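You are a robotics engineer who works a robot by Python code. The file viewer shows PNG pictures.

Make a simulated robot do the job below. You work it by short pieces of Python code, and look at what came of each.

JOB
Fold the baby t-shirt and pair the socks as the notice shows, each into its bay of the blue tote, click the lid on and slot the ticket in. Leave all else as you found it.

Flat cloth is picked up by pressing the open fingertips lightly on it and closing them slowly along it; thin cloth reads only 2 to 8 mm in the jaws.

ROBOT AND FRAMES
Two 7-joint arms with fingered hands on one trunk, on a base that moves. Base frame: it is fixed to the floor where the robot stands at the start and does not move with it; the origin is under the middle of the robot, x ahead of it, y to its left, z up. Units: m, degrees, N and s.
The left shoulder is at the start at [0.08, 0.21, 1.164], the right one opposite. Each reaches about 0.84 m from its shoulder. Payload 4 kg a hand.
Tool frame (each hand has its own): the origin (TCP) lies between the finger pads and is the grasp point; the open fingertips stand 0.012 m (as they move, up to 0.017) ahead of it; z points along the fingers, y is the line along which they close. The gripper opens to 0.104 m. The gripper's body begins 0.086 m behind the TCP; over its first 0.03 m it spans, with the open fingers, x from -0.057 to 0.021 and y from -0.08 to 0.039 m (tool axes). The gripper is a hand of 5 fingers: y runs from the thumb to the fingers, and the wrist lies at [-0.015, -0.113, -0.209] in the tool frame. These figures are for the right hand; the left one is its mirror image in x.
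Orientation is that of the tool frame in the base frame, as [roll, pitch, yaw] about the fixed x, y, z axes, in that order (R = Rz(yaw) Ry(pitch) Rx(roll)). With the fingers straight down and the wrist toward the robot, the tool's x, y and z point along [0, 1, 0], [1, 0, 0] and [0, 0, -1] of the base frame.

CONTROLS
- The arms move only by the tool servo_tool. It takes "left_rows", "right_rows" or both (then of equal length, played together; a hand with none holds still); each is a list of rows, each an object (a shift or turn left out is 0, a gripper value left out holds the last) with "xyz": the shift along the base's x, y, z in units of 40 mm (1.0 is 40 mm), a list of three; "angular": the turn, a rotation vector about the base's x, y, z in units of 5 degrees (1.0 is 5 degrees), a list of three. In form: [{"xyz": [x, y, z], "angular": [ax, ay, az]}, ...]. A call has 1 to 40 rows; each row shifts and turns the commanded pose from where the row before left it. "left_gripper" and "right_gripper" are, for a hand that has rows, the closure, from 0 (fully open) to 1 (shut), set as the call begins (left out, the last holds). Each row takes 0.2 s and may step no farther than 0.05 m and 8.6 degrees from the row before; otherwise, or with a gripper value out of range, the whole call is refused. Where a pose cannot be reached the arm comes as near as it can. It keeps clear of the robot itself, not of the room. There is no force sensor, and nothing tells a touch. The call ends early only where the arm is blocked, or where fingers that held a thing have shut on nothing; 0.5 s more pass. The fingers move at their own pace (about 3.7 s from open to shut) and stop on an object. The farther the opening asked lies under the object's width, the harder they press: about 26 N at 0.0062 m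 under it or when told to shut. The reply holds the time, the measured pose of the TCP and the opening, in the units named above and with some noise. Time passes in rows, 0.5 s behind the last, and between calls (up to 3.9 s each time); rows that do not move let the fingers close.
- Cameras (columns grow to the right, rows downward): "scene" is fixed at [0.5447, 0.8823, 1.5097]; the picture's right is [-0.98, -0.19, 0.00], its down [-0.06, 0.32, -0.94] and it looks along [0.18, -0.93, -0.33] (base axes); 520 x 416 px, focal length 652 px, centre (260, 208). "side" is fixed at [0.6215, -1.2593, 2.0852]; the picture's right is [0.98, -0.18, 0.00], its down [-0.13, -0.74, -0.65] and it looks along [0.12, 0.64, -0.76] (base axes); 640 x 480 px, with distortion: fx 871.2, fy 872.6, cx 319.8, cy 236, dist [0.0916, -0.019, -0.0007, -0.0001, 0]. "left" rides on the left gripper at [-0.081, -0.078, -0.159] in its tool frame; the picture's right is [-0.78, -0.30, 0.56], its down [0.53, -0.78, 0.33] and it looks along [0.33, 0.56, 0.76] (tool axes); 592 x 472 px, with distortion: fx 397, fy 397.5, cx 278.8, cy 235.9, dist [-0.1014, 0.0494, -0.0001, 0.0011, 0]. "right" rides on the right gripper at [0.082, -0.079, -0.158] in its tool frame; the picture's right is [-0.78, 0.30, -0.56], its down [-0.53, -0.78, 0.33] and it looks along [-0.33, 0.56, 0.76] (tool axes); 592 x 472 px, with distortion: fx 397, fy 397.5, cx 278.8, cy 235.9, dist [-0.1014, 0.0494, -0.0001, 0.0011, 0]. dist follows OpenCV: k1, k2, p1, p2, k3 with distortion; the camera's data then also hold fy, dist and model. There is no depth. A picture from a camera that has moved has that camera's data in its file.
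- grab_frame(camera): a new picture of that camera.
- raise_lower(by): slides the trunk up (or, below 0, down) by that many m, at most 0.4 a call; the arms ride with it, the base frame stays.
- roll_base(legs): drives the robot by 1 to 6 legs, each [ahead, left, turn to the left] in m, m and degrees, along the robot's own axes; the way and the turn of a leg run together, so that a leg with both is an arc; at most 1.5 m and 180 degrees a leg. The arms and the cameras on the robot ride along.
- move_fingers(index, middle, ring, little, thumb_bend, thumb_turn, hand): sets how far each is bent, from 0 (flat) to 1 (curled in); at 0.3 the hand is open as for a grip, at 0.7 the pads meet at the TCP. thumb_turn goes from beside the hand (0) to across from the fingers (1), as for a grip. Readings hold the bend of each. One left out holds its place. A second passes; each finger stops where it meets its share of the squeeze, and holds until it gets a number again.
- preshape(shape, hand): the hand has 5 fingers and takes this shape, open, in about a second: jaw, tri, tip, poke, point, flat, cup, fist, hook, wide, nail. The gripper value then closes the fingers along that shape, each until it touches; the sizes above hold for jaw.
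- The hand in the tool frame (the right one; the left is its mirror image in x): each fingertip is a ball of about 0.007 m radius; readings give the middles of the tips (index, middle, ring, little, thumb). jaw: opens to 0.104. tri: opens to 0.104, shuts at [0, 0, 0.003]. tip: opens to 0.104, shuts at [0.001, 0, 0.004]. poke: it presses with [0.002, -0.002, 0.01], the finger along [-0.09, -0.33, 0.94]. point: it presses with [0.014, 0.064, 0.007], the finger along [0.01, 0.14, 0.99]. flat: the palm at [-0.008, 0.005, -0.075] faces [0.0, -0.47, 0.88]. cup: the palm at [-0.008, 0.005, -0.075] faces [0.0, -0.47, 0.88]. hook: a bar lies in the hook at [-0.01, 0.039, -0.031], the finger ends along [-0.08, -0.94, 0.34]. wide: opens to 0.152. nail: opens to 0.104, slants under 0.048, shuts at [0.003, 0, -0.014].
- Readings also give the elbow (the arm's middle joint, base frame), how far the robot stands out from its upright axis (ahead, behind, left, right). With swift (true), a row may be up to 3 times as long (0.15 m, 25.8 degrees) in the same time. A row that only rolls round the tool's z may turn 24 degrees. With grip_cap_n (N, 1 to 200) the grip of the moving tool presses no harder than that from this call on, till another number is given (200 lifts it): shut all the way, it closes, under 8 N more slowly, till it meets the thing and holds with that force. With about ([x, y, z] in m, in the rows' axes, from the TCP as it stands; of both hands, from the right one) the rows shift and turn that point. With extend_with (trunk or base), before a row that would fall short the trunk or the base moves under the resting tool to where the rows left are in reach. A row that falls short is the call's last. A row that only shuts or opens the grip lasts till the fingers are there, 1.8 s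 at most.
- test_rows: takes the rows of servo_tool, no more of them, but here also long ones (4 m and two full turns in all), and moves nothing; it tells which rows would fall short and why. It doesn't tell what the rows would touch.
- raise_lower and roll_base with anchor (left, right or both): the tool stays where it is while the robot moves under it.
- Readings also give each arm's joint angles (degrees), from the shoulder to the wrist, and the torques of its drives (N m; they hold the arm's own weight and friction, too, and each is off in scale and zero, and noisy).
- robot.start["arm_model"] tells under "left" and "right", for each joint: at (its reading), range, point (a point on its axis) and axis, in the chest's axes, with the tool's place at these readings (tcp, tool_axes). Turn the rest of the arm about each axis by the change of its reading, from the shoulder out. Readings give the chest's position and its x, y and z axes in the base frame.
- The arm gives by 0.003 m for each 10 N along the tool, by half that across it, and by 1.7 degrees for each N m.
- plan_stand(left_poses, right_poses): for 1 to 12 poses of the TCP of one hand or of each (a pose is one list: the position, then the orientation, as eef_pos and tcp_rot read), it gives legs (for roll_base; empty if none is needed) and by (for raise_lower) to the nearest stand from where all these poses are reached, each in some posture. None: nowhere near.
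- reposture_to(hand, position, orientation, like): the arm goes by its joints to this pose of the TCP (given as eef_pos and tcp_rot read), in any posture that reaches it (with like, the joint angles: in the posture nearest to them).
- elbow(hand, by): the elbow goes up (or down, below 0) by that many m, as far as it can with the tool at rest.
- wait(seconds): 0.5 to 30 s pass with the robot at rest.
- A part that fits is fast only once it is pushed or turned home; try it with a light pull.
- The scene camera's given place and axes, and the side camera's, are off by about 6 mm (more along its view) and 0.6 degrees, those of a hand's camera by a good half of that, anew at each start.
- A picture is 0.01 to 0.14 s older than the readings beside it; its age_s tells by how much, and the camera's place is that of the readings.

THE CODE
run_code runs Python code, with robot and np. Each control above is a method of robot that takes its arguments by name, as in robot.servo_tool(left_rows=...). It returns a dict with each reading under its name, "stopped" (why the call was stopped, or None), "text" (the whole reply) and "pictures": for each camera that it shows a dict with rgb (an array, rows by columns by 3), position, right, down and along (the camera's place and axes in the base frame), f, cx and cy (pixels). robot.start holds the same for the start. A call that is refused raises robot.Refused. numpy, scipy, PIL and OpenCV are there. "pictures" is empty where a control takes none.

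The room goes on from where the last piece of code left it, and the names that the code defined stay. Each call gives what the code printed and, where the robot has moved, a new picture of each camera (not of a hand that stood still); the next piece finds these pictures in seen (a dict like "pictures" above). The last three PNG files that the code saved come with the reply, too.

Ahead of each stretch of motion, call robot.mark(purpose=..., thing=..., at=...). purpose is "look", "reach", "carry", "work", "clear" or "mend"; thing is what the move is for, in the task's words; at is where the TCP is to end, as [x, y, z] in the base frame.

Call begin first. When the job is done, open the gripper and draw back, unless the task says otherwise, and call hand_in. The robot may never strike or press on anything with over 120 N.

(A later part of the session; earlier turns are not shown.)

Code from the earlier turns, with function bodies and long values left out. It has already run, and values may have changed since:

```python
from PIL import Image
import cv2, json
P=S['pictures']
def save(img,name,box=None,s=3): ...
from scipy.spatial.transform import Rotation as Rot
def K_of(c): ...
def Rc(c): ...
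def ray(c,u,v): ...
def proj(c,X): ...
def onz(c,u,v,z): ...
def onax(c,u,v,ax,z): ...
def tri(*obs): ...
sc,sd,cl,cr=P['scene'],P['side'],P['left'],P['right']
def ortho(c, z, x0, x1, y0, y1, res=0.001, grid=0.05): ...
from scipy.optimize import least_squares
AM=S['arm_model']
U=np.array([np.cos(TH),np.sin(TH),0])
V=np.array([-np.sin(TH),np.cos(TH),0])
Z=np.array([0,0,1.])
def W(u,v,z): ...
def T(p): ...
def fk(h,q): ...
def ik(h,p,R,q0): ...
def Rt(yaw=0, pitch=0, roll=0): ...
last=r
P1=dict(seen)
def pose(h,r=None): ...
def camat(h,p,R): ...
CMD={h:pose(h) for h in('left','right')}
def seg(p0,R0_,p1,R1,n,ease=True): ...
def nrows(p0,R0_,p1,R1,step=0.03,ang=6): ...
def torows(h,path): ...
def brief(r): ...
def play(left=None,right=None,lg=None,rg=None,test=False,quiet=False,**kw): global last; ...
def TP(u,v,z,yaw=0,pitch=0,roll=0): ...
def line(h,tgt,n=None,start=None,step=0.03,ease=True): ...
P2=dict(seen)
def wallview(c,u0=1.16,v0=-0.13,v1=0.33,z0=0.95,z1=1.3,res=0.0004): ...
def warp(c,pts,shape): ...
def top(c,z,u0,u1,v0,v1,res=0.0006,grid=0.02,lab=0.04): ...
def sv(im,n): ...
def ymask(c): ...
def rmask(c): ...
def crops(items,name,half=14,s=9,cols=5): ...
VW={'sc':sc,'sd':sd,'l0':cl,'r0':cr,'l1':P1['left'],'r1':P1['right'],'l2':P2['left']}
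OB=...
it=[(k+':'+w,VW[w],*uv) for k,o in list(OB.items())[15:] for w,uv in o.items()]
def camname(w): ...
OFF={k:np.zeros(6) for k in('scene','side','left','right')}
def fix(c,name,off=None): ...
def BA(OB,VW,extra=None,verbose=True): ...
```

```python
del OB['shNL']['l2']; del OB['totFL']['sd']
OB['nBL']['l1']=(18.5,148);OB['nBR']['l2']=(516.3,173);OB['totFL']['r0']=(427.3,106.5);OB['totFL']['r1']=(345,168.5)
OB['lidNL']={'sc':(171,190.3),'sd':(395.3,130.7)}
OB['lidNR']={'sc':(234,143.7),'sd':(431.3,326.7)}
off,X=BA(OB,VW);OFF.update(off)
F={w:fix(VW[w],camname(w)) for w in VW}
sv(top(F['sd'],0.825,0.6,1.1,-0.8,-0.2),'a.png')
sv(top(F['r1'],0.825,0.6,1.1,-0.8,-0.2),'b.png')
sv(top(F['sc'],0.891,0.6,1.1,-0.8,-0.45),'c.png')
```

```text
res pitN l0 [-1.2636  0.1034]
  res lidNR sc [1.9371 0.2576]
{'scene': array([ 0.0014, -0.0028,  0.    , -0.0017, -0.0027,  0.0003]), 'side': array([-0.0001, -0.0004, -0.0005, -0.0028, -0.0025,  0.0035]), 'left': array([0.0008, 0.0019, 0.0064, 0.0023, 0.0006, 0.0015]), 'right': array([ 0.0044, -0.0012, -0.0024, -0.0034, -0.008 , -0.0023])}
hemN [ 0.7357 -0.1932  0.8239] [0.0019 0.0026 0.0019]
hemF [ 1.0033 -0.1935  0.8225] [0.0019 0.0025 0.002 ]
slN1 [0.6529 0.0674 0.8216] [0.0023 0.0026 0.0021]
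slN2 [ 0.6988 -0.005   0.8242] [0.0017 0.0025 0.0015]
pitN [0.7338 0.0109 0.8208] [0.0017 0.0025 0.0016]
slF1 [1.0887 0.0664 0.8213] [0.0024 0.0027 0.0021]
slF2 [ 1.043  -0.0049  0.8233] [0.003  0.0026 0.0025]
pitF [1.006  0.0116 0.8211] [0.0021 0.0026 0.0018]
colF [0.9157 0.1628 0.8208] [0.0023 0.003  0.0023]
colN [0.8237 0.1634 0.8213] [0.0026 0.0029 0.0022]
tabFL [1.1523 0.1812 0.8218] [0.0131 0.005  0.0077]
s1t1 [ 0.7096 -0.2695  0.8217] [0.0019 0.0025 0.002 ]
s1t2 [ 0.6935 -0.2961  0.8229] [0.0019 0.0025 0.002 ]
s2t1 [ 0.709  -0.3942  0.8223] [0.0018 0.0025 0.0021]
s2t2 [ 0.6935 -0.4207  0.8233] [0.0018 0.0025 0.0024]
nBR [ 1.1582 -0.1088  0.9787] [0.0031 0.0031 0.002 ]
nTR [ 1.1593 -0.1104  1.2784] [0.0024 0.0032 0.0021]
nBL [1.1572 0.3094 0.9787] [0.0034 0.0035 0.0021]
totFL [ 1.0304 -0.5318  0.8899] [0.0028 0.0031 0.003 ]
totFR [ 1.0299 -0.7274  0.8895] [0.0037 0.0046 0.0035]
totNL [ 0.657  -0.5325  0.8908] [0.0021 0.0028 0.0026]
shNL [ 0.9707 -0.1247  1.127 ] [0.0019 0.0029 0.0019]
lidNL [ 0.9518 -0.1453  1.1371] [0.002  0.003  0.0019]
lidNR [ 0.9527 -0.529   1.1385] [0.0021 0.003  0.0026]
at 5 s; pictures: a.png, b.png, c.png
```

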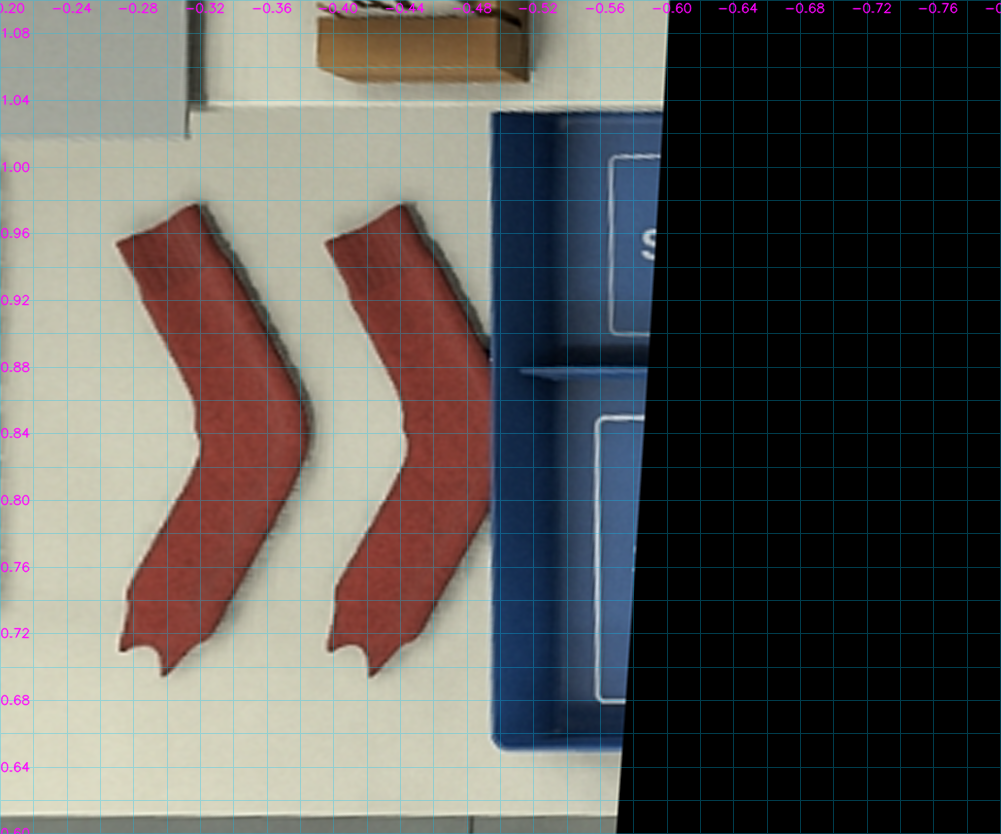

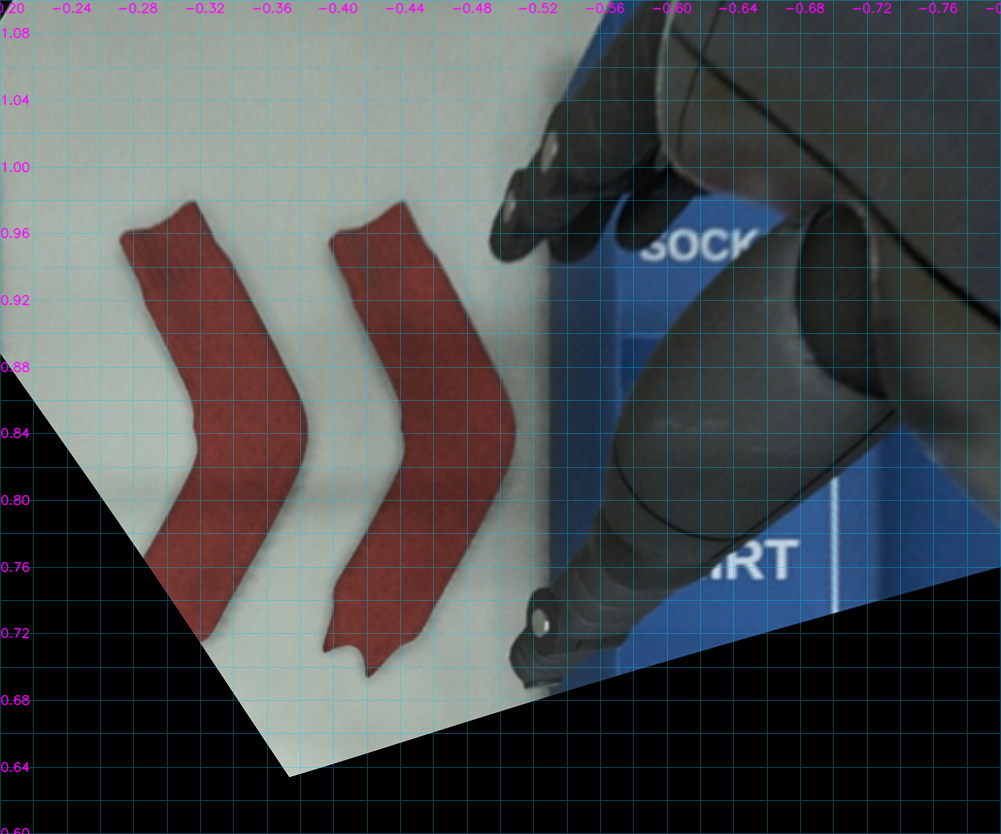

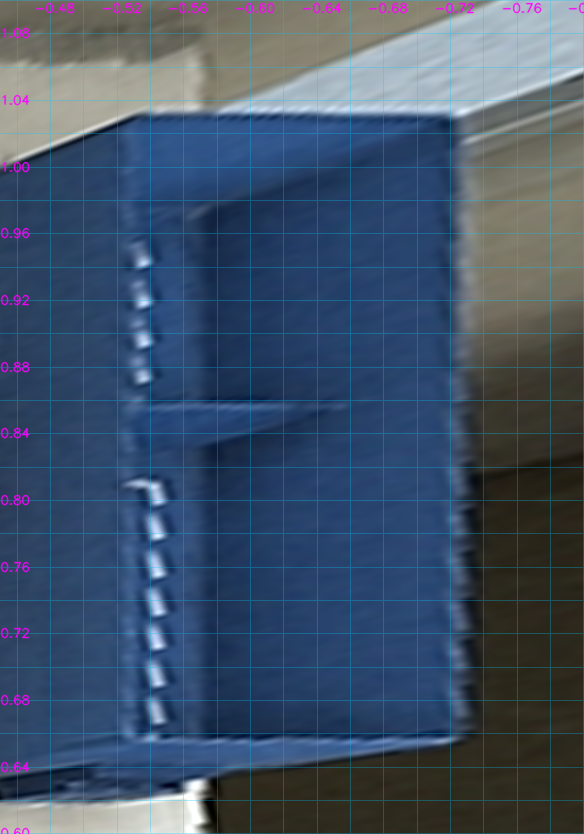

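```python
ZT=0.818
gl=TP(1.045,0.04,0.87);gr=TP(0.98,-0.177,0.87)
Q=[W(1.158,.29,1.19),W(1.158,.17,1.19),W(1.158,.17,1.03),W(1.158,.29,1.03),W(1.158,.15,1.15)]
pl=line('left',gl,n=12,ease=False)
for i,(p,R) in enumerate(pl): print(i,T(p).round(3),proj(camat('left',p,R),Q).round().astype(int).tolist())
play(left=pl,right=line('right',gr,n=12),test=True)
```

```text
0 [0.885 0.077 1.044] [[112, 205], [179, 146], [261, 254], [190, 303], [212, 163]]
1 [0.899 0.073 1.028] [[81, 188], [149, 124], [239, 236], [168, 288], [185, 142]]
2 [0.914 0.07  1.012] [[46, 172], [115, 102], [216, 219], [144, 274], [154, 121]]
3 [0.928 0.067 0.997] [[6, 157], [76, 80], [191, 203], [118, 262], [120, 99]]
4 [0.943 0.063 0.981] [[-41, 143], [30, 57], [163, 188], [89, 252], [81, 78]]
5 [0.958 0.06  0.965] [[-99, 130], [-27, 31], [133, 175], [58, 245], [34, 56]]
6 [0.972 0.057 0.949] [[-180, 115], [-104, 0], [99, 164], [23, 239], [-24, 32]]
7 [0.987 0.053 0.933] [[-311, 96], [-233, -51], [60, 155], [-16, 237], [-103, 3]]
8 [1.001 0.05  0.918] [[-590, 59], [-533, -170], [16, 148], [-62, 239], [-236, -44]]
9 [1.016 0.047 0.902] [[-1415, -42], [-1669, -610], [-38, 146], [-118, 246], [-556, -159]]
10 [1.03  0.043 0.886] [[-4900, -370], [-9409, -3293], [-106, 148], [-192, 260], [-1857, -617]]
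11 [1.045 0.04  0.87 ] [[-27859, -1548], [-144525, -41567], [-204, 156], [-305, 287], [-12124, -3722]]
every row is in reach
left fingertips at the last pose, as now bent (base frame): [[1.101, -0.087, 0.867], [1.104, -0.07, 0.866], [1.106, -0.053, 0.87], [1.105, -0.038, 0.889], [0.985, -0.068, 0.868]]
right fingertips at the last pose, as now bent (base frame): [[1.014, -0.283, 0.867], [1.013, -0.3, 0.866], [1.011, -0.317, 0.87], [1.008, -0.332, 0.889], [0.897, -0.277, 0.868]]
at 5 s; pictures: scene, side
```

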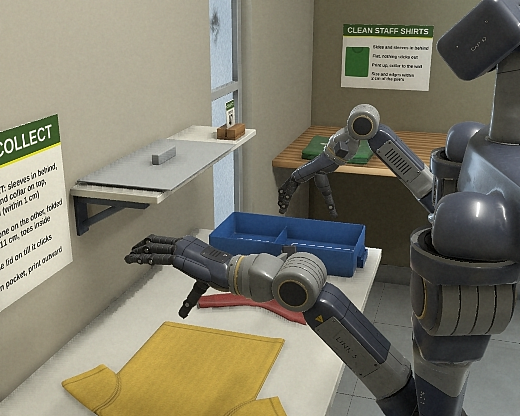

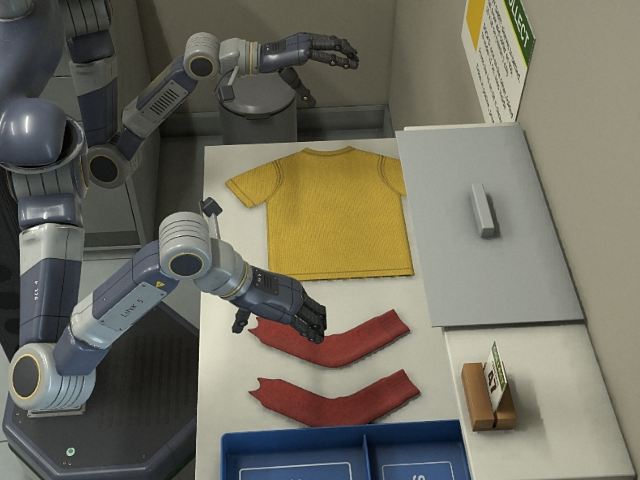

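```python
gl=TP(1.06,0.055,0.86);gr=TP(0.982,-0.177,0.86)
pl=line('left',gl,n=12,ease=False);pr=line('right',gr,n=12,ease=False)
robot.mark(purpose="reach",thing="baby t-shirt",at=gl[0].tolist())
r=play(left=pl[:4],right=pr[:4],lg=0.62,rg=0.62)
c=robot.grab_frame(camera='left')['pictures']['left']
sv(wallview(fix(c,'left')),'a.png')
print(r['left_fingertips'],r['right_fingertips'])
```

```text
t=7.4 stopped=None
 left T=[0.9354 0.0727 0.9917] cmd=[0.9333 0.0717 0.9933] gap=0.0397 elbowT=[0.495 0.036 0.92 ] q=[-58.7, 37.5, 53.8, 106.9, -20.8, -56.3, -13.5]
 right T=[ 0.8278 -0.344   0.9675] cmd=[ 0.8261 -0.3446  0.9673] gap=0.0397 elbowT=[ 0.495 -0.468  1.002] q=[68.7, 59.1, -60.2, 107.8, 50.9, -89.5, 18.7]
[[-0.0065, 0.0261, 0.005], [0.0115, 0.0272, 0.0041], [0.0266, 0.0285, 0.0004], [0.0418, 0.0297, -0.012], [0.0004, -0.027, 0.0031]] [[0.0054, 0.0274, 0.0038], [-0.0106, 0.0271, 0.0047], [-0.0267, 0.0279, -0.0005], [-0.0428, 0.0303, -0.0122], [-0.0006, -0.0282, 0.003]]
at 7 s; pictures: scene, right, left, side, a.png
```

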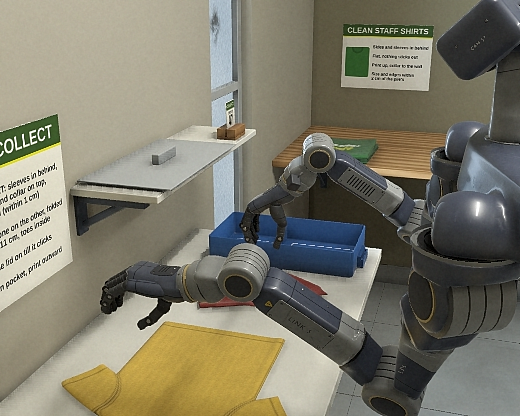

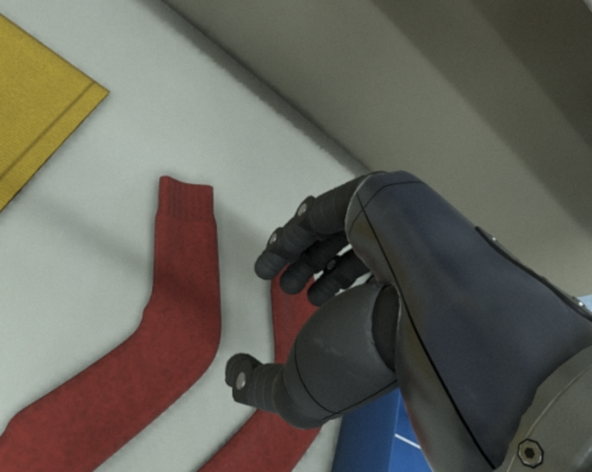

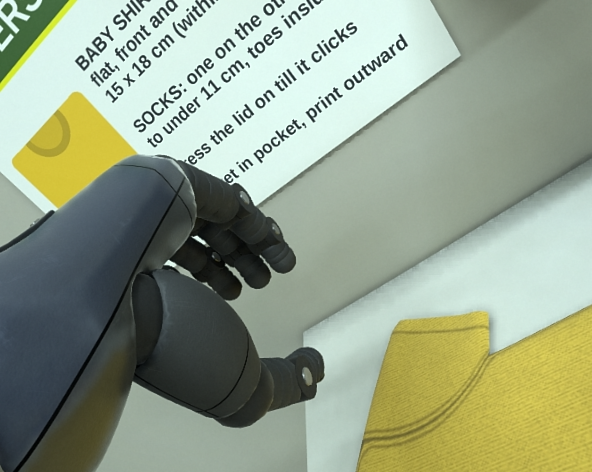

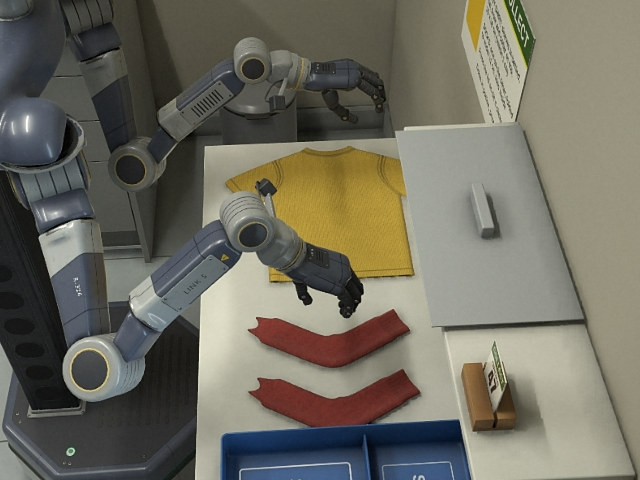

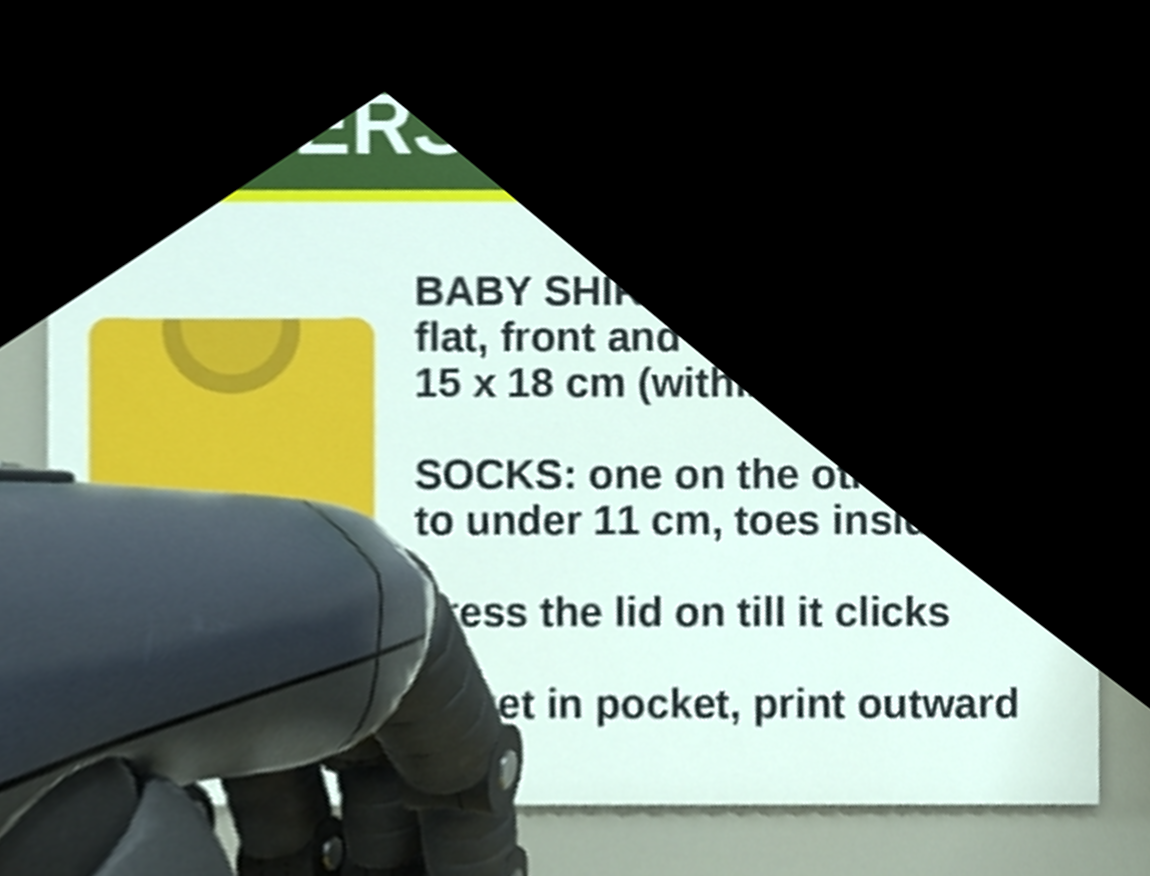

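```python
P3=dict(seen)
gl=TP(1.06,0.055,0.843);gr=TP(0.981,-0.177,0.843)
def bez(h,pts,R1,n,start=None,ease=True,rpow=1.0):
    p0,R0_=start or CMD[h]
    C=np.array([p0]+list(pts));rv=Rot.from_matrix(R1@R0_.T).as_rotvec();out=[]
    for i in range(1,n+1):
        s=i/n
        if ease: s=0.5*s+0.5*(0.5-0.5*np.cos(np.pi*s))
        c=C.copy()
        while len(c)>1:c=c[:-1]*(1-s)+c[1:]*s
        out.append((c[0],Rot.from_rotvec(rv*(1-(1-s)**rpow)).as_matrix()@R0_))
    return out
pl=bez('left',[gl[0]+[0,0,0.05],gl[0]],gl[1],11,rpow=1.3);pr=bez('right',[gr[0]+[-0.02,0,0.05],gr[0]],gr[1],11)
r=play(left=pl,right=pr)
print(r['text'])
```

```text
t=10.7 stopped=None
 left T=[1.0609 0.0555 0.8419] cmd=[1.06  0.055 0.843] gap=0.04 elbowT=[0.646 0.055 1.023] q=[-28.2, 64.6, 48.8, 39.9, -42.2, -55.9, -0.8]
 right T=[ 0.9824 -0.1755  0.8433] cmd=[ 0.981 -0.177  0.843] gap=0.04 elbowT=[ 0.629 -0.368  1.002] q=[29.7, 58.6, -68.6, 72.2, 32.1, -67.3, 36.8]
time: 10.7
left_eef_pos: [1.0606, -0.0618, 0.8419]
left_tcp_rot: [-179.9, 0.1, 83.7]
left_finger_gap: 0.04
left_shape: jaw
left_bend: [0.55, 0.55, 0.55, 0.54, 0.54, 1.0]
left_fingertips: [[-0.0065, 0.0261, 0.005], [0.0115, 0.0272, 0.0041], [0.0266, 0.0285, 0.0004], [0.0418, 0.0297, -0.012], [0.0001, -0.0284, 0.0034]]
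left_joint angles: [-28.2, 64.6, 48.8, 39.9, -42.2, -55.9, -0.8]
left_joint torques: [-0.26, 11.37, -1.97, 4.52, -0.02, 1.25, -0.04]
left_elbow: [0.648, -0.017, 1.023]
right_eef_pos: [0.9571, -0.2827, 0.8433]
right_tcp_rot: [-179.8, -0.1, 83.7]
right_finger_gap: 0.04
right_shape: jaw
right_bend: [0.55, 0.55, 0.54, 0.55, 0.55, 1.0]
right_fingertips: [[0.0054, 0.0274, 0.0038], [-0.0106, 0.0271, 0.0047], [-0.0267, 0.0279, -0.0005], [-0.0428, 0.0303, -0.0122], [-0.0006, -0.0282, 0.003]]
right_joint angles: [29.7, 58.6, -68.6, 72.2, 32.1, -67.3, 36.8]
right_joint torques: [0.13, 13.43, 3.65, 4.2, -0.37, 0.64, -0.01]
right_elbow: [0.585, -0.435, 1.002]
left joints allow a turn about the tool's z of: [50.0, -40.0]
right joints allow a turn about the tool's z of: [100.0, -90.0]
trunk travel left (down, up): [-0.54, 0.3]
robot x, y, heading: [0.3367, -0.0547, -6.2]
stands out: [0.78, 0.27, 0.3, 0.43]
chest position: [0.339, -0.0561, 1.1641]
chest axes: [[0.994, -0.1091, -0.0035], [0.1091, 0.994, 0.0008], [0.0034, -0.0011, 1.0]]
at 11 s; pictures: scene, right, left, side
```

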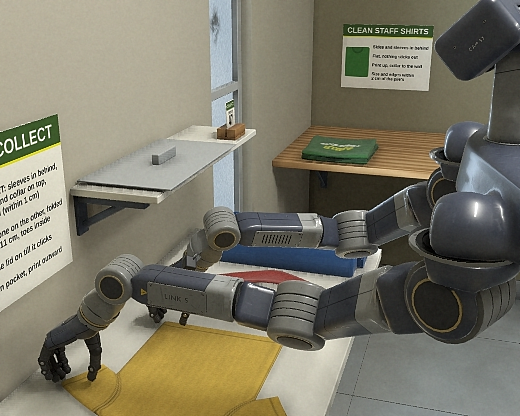

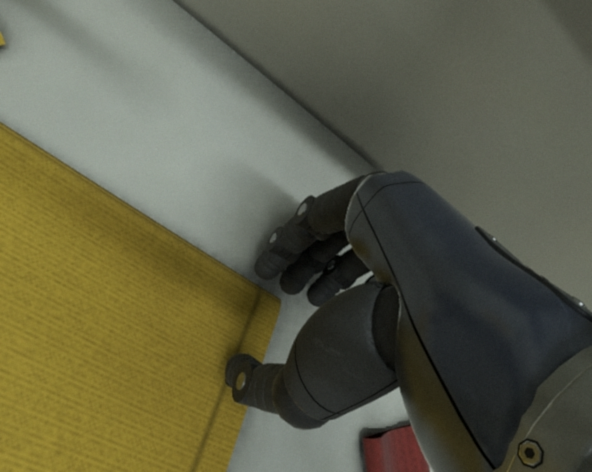

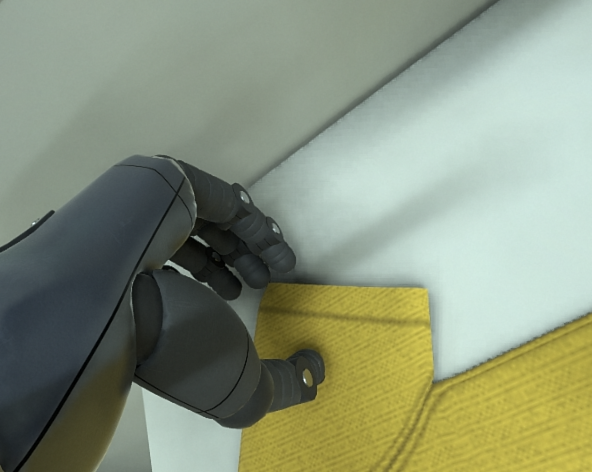

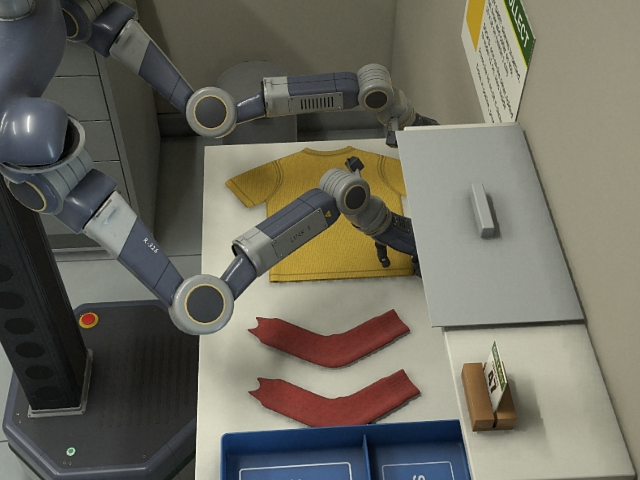

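```python
P4=dict(seen)
VW.update({'l3':P3['left'],'r3':P3['right'],'l4':P4['left'],'r4':P4['right']})
new={'hemF':{'r3':(109.5,91.5),'r4':(280.5,299)},'slF1':{'l3':(398,320),'l4':(267.5,282)},'slF2':{'l3':(488,311),'l4':(428,289)},
'pitF':{'l3':(490,354),'l4':(435,383)},'tabFL':{'l3':(303,331)},'nBR':{'l3':(460.5,55)},
'c1a':{'r0':(283,38),'r1':(110,99),'r3':(162,176),'sd':(393.5,309.3),'sc':(198,297)},
'c1b':{'r0':(307,52),'r1':(157,112),'r3':(213,186),'sd':(410,330.5)}}
it=[(k+':'+w,VW[w],*uv) for k,o in new.items() for w,uv in o.items()]
crops(it,'a.png')
def tipsW(h,r=None):
    r=r or last;p,R=pose(h,r);return p+np.array(r[h+'_fingertips'])@R.T
ims=[]
for h in('left','right'):
    c=fix(P4[h],h);im=cv2.resize(c['rgb'],None,fx=3,fy=3,interpolation=cv2.INTER_CUBIC)
    for X_ in tipsW(h):
        uv=proj(c,X_)[0];rad=0.007*397/np.linalg.norm(X_-c['position'])
        cv2.circle(im,(int(uv[0]*3+1),int(uv[1]*3+1)),int(rad*3),(255,0,255),1)
    ims.append(im[600:1300,550:1150])
sv(np.hstack(ims),'b.png')
```

```text
at 11 s; pictures: a.png, b.png
```

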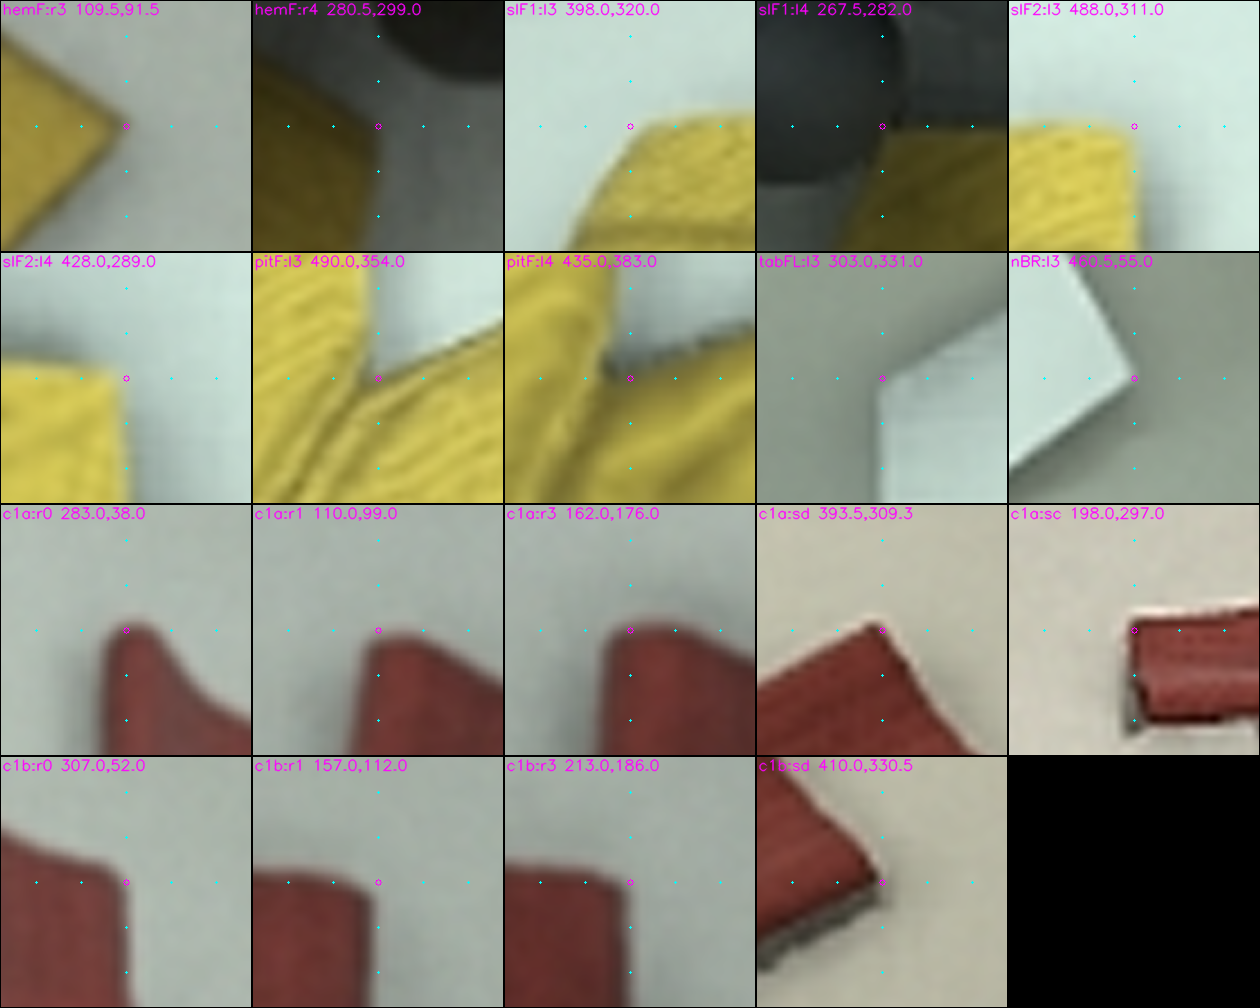

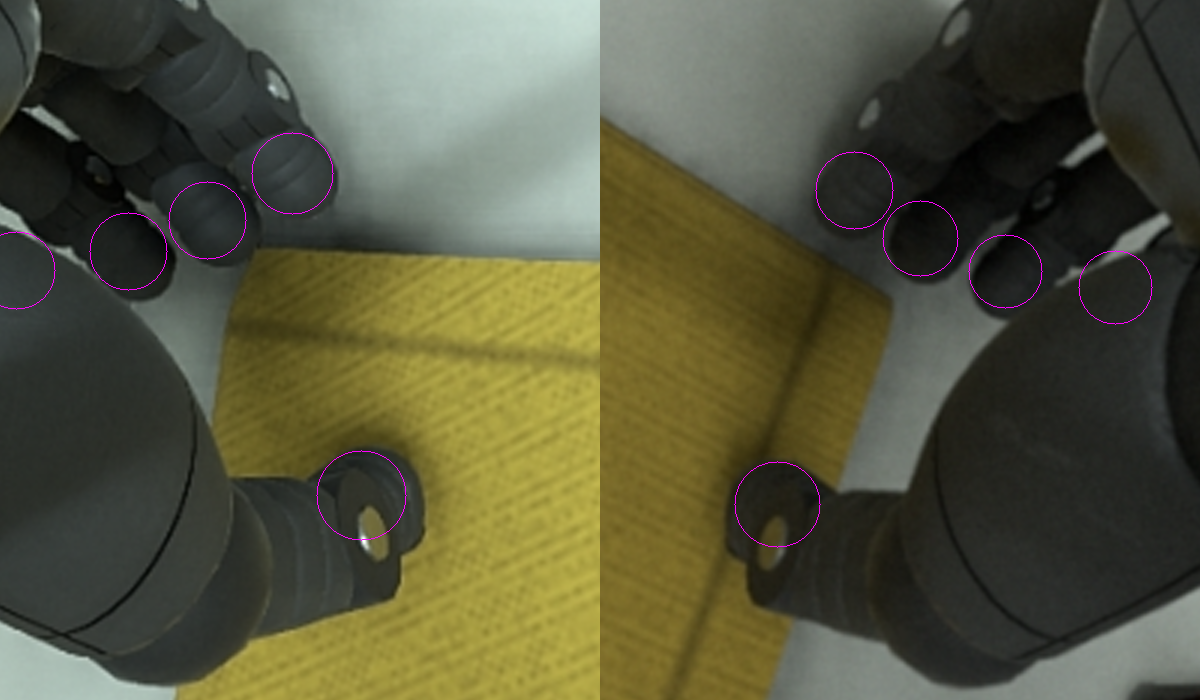

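```python
new={'hemF':{'r3':(109.5,91.3),'r4':(280.7,299)},'slF1':{'l3':(399.3,319.5),'l4':(268,282.3)},'slF2':{'l3':(487.7,311.2),'l4':(427,288.5)},
'pitF':{'l3':(489,355),'l4':(432.5,383)},'tabFL':{'l3':(302.5,331.8)},'nBR':{'l3':(460.3,54.8)}}
for k in new:OB[k].update(new[k])
TIPO=[('l4',tipsW('left')[:3],np.array([(281.3,258.3),(254.7,274.7),(227.3,285.7)])),('r4',tipsW('right')[:3],np.array([(269,265.3),(290.3,280.7),(319,292.3)]))]
def extra(F,X): return np.concatenate([(proj(F[w],p)-uv).ravel()/2 for w,p,uv in TIPO])
off,X=BA(OB,VW,extra);OFF.update(off)
```

```text
res slF2 sc [1.6392 0.3482]
  res lidNR sc [1.8605 0.256 ]
{'scene': array([ 0.0006, -0.0026,  0.0003, -0.0019, -0.0026, -0.0013]), 'side': array([-0.0006,  0.0001, -0.0001, -0.0038, -0.0036,  0.0039]), 'left': array([0.    , 0.0011, 0.0069, 0.0028, 0.0027, 0.0013]), 'right': array([ 0.0042, -0.0014, -0.0022, -0.0057, -0.0079, -0.0042])}
hemN [ 0.7369 -0.1923  0.8244] [0.0012 0.0012 0.0014]
hemF [ 1.005  -0.1923  0.8228] [0.0009 0.0009 0.0013]
slN1 [0.6543 0.0687 0.8219] [0.0015 0.0009 0.0019]
slN2 [ 0.7001 -0.004   0.8245] [0.0007 0.0007 0.0011]
pitN [0.7351 0.0118 0.8211] [0.0007 0.0007 0.0011]
slF1 [1.088  0.0677 0.8241] [0.0012 0.0008 0.0013]
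slF2 [ 1.0418 -0.0042  0.8262] [0.0008 0.0006 0.0012]
pitF [1.0077 0.0127 0.8215] [0.0006 0.0006 0.0009]
colF [0.9172 0.1642 0.8213] [0.0016 0.0012 0.0018]
colN [0.8252 0.1648 0.8219] [0.0019 0.0012 0.0018]
tabFL [1.1577 0.1845 0.8203] [0.01   0.0035 0.0064]
s1t1 [ 0.7108 -0.2686  0.822 ] [0.0012 0.0011 0.0015]
s1t2 [ 0.6947 -0.2952  0.8232] [0.0012 0.0011 0.0015]
s2t1 [ 0.7101 -0.3933  0.8225] [0.001  0.001  0.0016]
s2t2 [ 0.6946 -0.4198  0.8235] [0.001  0.001  0.0019]
nBR [ 1.1583 -0.1074  0.9803] [0.0024 0.0013 0.0011]
nTR [ 1.1599 -0.1101  1.2792] [0.0018 0.0024 0.0016]
nBL [1.1584 0.3105 0.9799] [0.0028 0.0022 0.0016]
totFL [ 1.031  -0.531   0.8906] [0.0023 0.0021 0.0026]
totFR [ 1.0307 -0.7266  0.8899] [0.0033 0.0041 0.0032]
totNL [ 0.658  -0.5316  0.8908] [0.0015 0.0018 0.0022]
shNL [ 0.9715 -0.1241  1.1276] [0.0013 0.0019 0.0015]
lidNL [ 0.9526 -0.1447  1.1377] [0.0015 0.0021 0.0015]
lidNR [ 0.9534 -0.5284  1.1388] [0.0018 0.0022 0.0022]
at 11 s; pictures: none, as the robot has not moved
```

```python
def jac(h,r):
    q=np.array(r[h+'_joint angles']);m=AM[h];R=np.eye(3);t=np.zeros(3);ax=[];pt=[]
    for i in range(7):
        a=np.array(m['axis'][i]);a/=np.linalg.norm(a);p=np.array(m['point'][i])
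        ax.append(R@a);pt.append(R@p+t)
        Ri=Rot.from_rotvec(a*np.radians(q[i]-m['at'][i])).as_matrix();t=t+R@(p-Ri@p);R=R@Ri
    tcp=R@np.array(m['tcp'])+t
    return np.array([np.cross(a,tcp-p) for a,p in zip(ax,pt)])
def force(h,r,r0):
    dt=np.array(r[h+'_joint torques'])-np.array(r0[h+'_joint torques'])
    return -np.linalg.lstsq(jac(h,r),dt,rcond=None)[0]
def shift(h,d,n=1,ease=False):
    p,R=CMD[h];return seg(p,R,p+W(*d),R,n,ease)
ref=dict(last)
robot.mark(purpose="reach",thing="baby t-shirt",at=W(1.06,0.055,0.829).tolist())
for dz,n in[(-0.011,3),(-0.003,1)]:
    r=play(left=shift('left',(0,0,dz),n),right=shift('right',(0,0,dz),n))
    for h in('left','right'):print(h,force(h,r,ref).round(1),r[h+'_joint torques'],np.array(r[h+'_fingertips'])[[0,1,4]].tolist())
    if max(force(h,r,ref)[2] for h in('left','right'))>5:break
```

```text
t=11.8 stopped=None
 left T=[1.0613 0.0554 0.833 ] cmd=[1.06  0.055 0.832] gap=0.0402 elbowT=[0.645 0.053 1.024] q=[-28.3, 64.6, 51.1, 38.6, -43.9, -53.9, -0.9]
 right T=[ 0.9816 -0.1757  0.8331] cmd=[ 0.981 -0.177  0.832] gap=0.04 elbowT=[ 0.626 -0.367  0.997] q=[29.8, 57.5, -69.0, 71.5, 31.3, -66.0, 36.8]
left [-1.3  0.4  2.6] [0.03, 10.56, -1.7, 3.12, -0.08, 0.87, 0.0] [[-0.0065, 0.0261, 0.005], [0.0113, 0.0266, 0.0023], [0.0001, -0.0284, 0.0034]]
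right [-0.  -0.5  0.5] [-0.25, 13.06, 3.68, 4.17, -0.34, 0.53, -0.04] [[0.0054, 0.0274, 0.0038], [-0.0106, 0.0271, 0.0047], [-0.0006, -0.0282, 0.003]]
t=12.5 stopped=None
 left T=[1.0607 0.0555 0.8335] cmd=[1.06  0.055 0.829] gap=0.0375 elbowT=[0.646 0.054 1.025] q=[-28.2, 64.6, 51.0, 38.3, -44.0, -53.8, -0.8]
 right T=[ 0.9818 -0.1754  0.8328] cmd=[ 0.981 -0.177  0.829] gap=0.0386 elbowT=[ 0.627 -0.366  0.997] q=[29.4, 57.6, -68.9, 70.9, 31.4, -65.7, 36.6]
left [-1.3  0.6  5.5] [0.04, 8.87, -1.28, 2.03, -0.11, 0.45, -0.01] [[-0.0065, 0.0261, 0.005], [0.0119, 0.0272, 0.0035], [0.0001, -0.0269, 0.0032]]
right [-1.2 -0.5  6.6] [-0.25, 10.51, 2.4, 2.57, -0.18, 0.07, -0.09] [[0.0054, 0.0274, 0.0038], [-0.0106, 0.0271, 0.0047], [-0.0006, -0.0282, 0.003]]
at 12 s; pictures: scene, right, left, side
```

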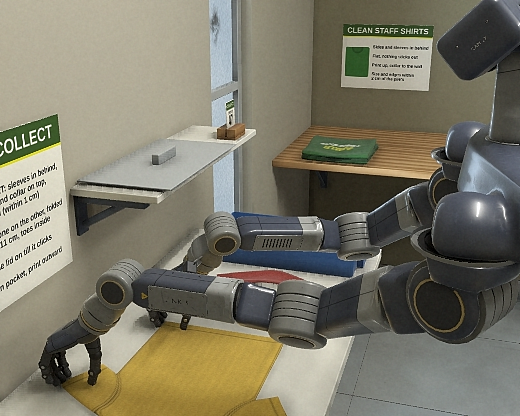

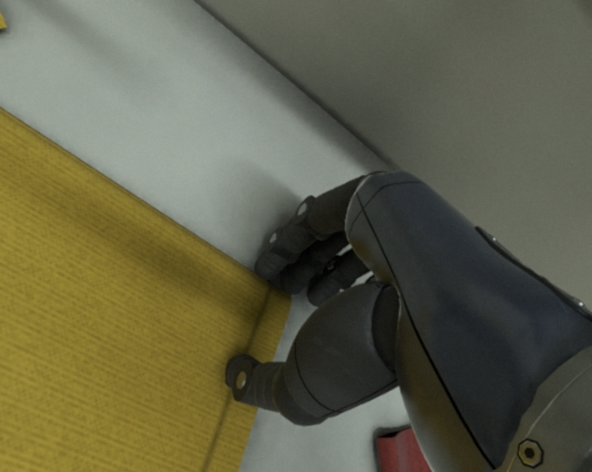

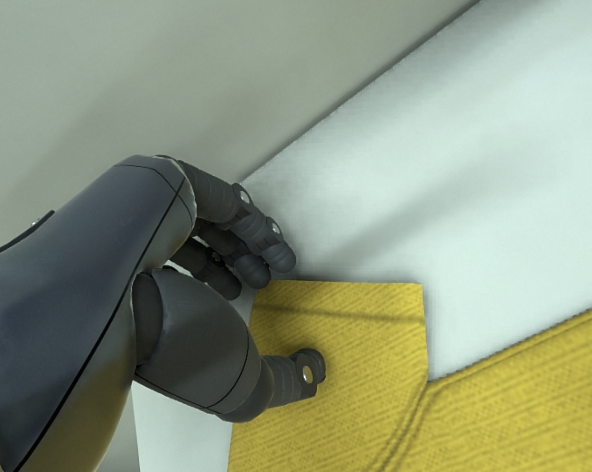

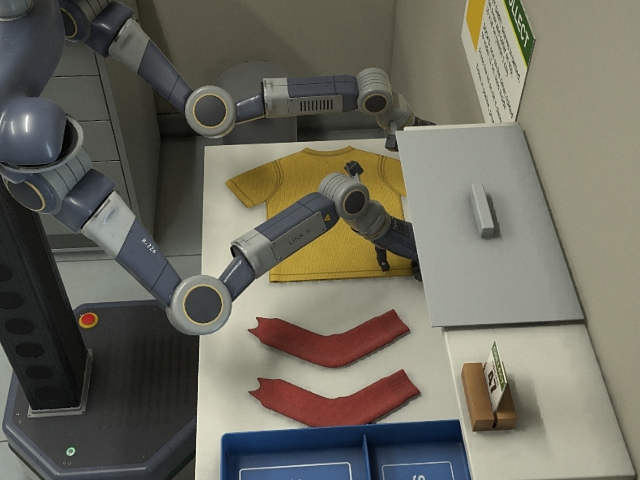

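```python
robot.mark(purpose="reach",thing="baby t-shirt",at=W(1.045,0.055,0.831).tolist())
pl=shift('left',(-0.015,0,0.001),7);pr=shift('right',(-0.015,0,0.001),7)
r=play(left=pl+[pl[-1]]*2,right=pr+[pr[-1]]*2,lg=1,rg=1)
for h in('left','right'):print(h,force(h,r,ref).round(1),np.array(r[h+'_fingertips']).tolist())
def grab(*n): return [robot.grab_frame(camera=k)['pictures'][k] for k in n]
a,b,c=grab('left','right','scene')
sv(np.hstack([cv2.resize(a['rgb'][200:440,170:410],None,fx=2.7,fy=2.7,interpolation=cv2.INTER_CUBIC),cv2.resize(b['rgb'][200:440,150:390],None,fx=2.7,fy=2.7,interpolation=cv2.INTER_CUBIC)]),'a.png')
save(c['rgb'],'b.png',(20,280,300,416),4.5)
```

```text
t=14.8 stopped=None
 left T=[1.0462 0.0546 0.8337] cmd=[1.045 0.055 0.83 ] gap=0.0 elbowT=[0.633 0.045 1.013] q=[-31.3, 62.1, 51.7, 44.8, -42.1, -55.9, -2.7]
 right T=[ 0.9671 -0.1757  0.8332] cmd=[ 0.966 -0.177  0.83 ] gap=0.0 elbowT=[ 0.618 -0.371  0.99 ] q=[31.7, 55.9, -69.6, 75.3, 29.9, -67.4, 37.5]
left [ 0.8 -0.2  4.9] [[-0.0055, 0.0037, 0.0049], [0.0109, 0.0034, 0.0044], [0.0265, -0.0005, 0.0013], [0.0421, 0.0022, -0.0128], [-0.0001, -0.0087, 0.0044]]
right [0.2 0.7 6.1] [[0.0058, 0.0025, 0.0044], [-0.0128, 0.0014, 0.0042], [-0.0265, -0.0007, 0.0012], [-0.0417, 0.002, -0.0118], [0.0004, -0.0095, 0.0039]]
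at 15 s; pictures: scene, right, left, side, a.png, b.png
```

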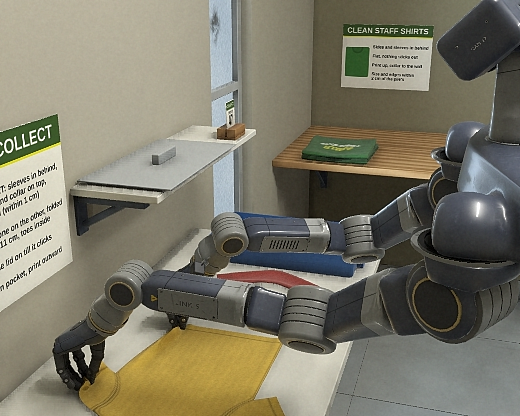

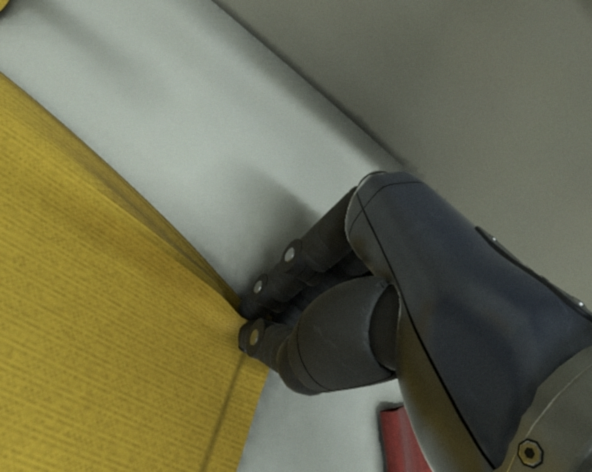

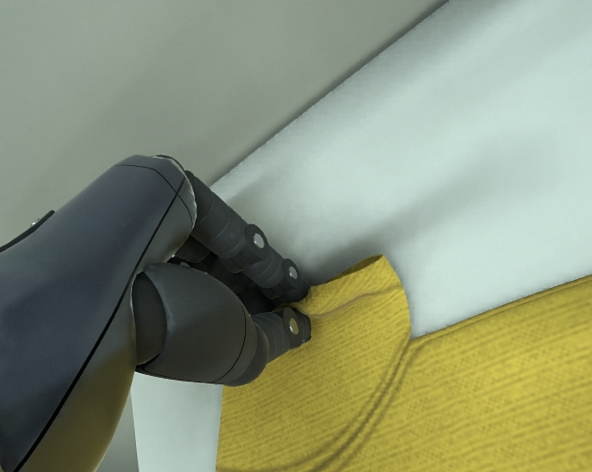

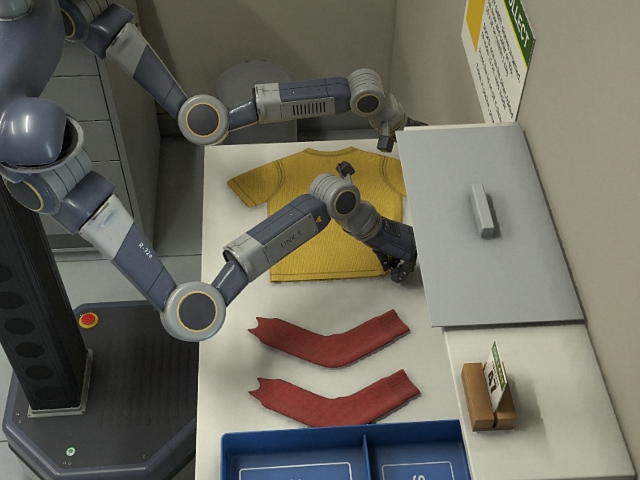

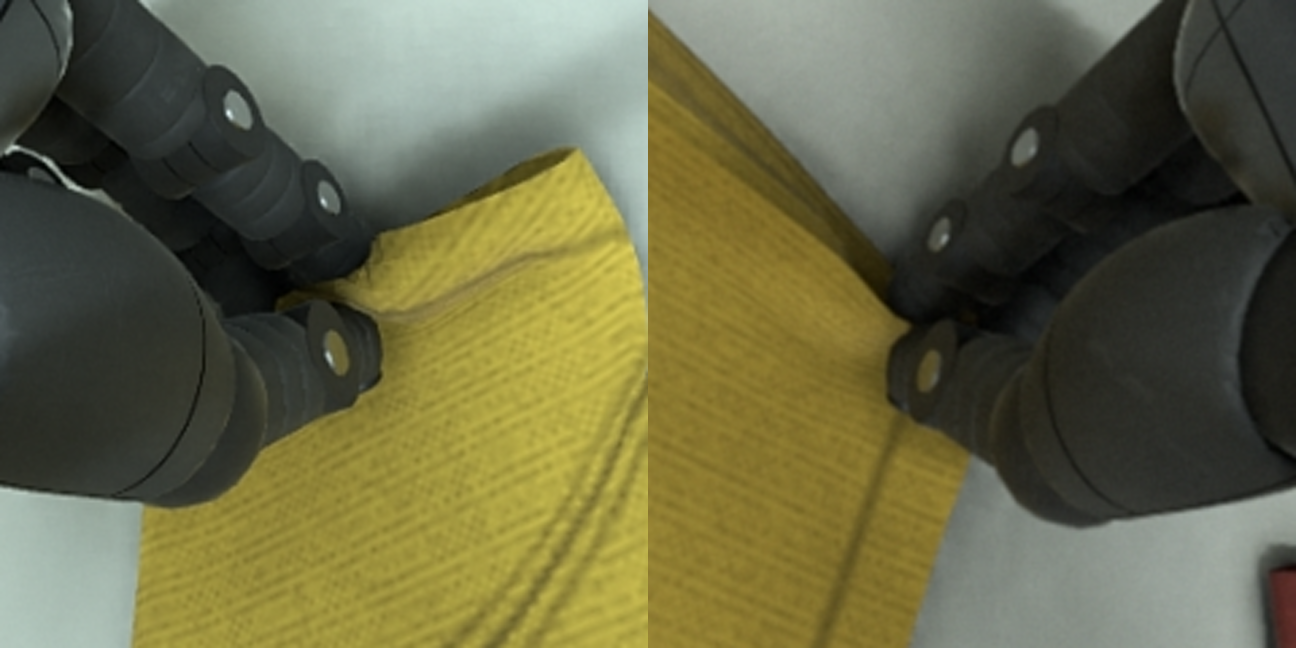

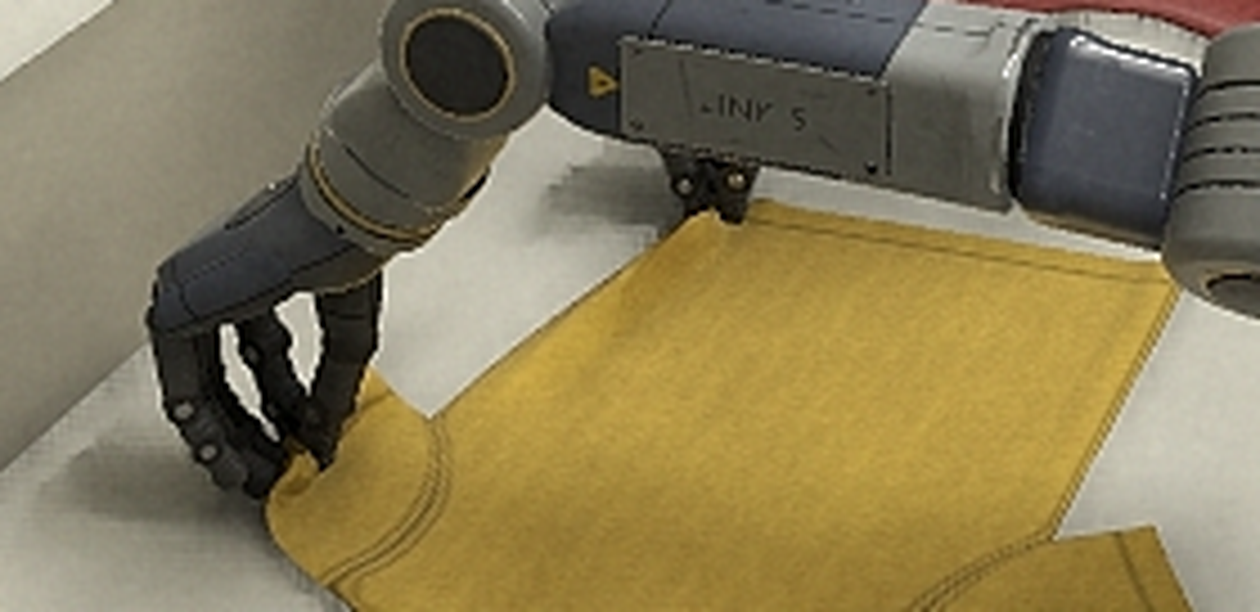

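```python
def TT(h): return T(CMD[h][0])
robot.mark(purpose="work",thing="baby t-shirt",at=W(0.865,0.055,0.85).tolist())
pl=bez('left',[W(1.035,0.055,0.875),W(1.0,0.055,0.905),W(0.945,0.055,0.905)],TP(0,0,0,0,15)[1],9)
pr=bez('right',[W(0.966,-0.177,0.85),W(0.955,-0.177,0.862),W(0.94,-0.177,0.862)],TP(0,0,0,0,15)[1],9)
r=play(left=pl,right=pr)
def look3(box=(20,250,320,416),sbox=(200,120,440,310)):
    c,d=grab('scene','side')
    save(c['rgb'],'a.png',box,4);save(d['rgb'],'b.png',sbox,4.5)
look3()
```

```text
t=17.7 stopped=None
 left T=[0.946  0.0552 0.904 ] cmd=[0.945 0.055 0.905] gap=0.0 elbowT=[0.518 0.018 0.94 ] q=[-55.7, 43.9, 55.2, 91.5, -30.9, -62.9, -8.8]
 right T=[ 0.9415 -0.1762  0.8622] cmd=[ 0.94  -0.177  0.862] gap=0.0 elbowT=[ 0.564 -0.388  0.956] q=[42.9, 47.0, -75.8, 94.0, 12.0, -63.6, 44.8]
at 18 s; pictures: scene, right, left, side, a.png, b.png
```

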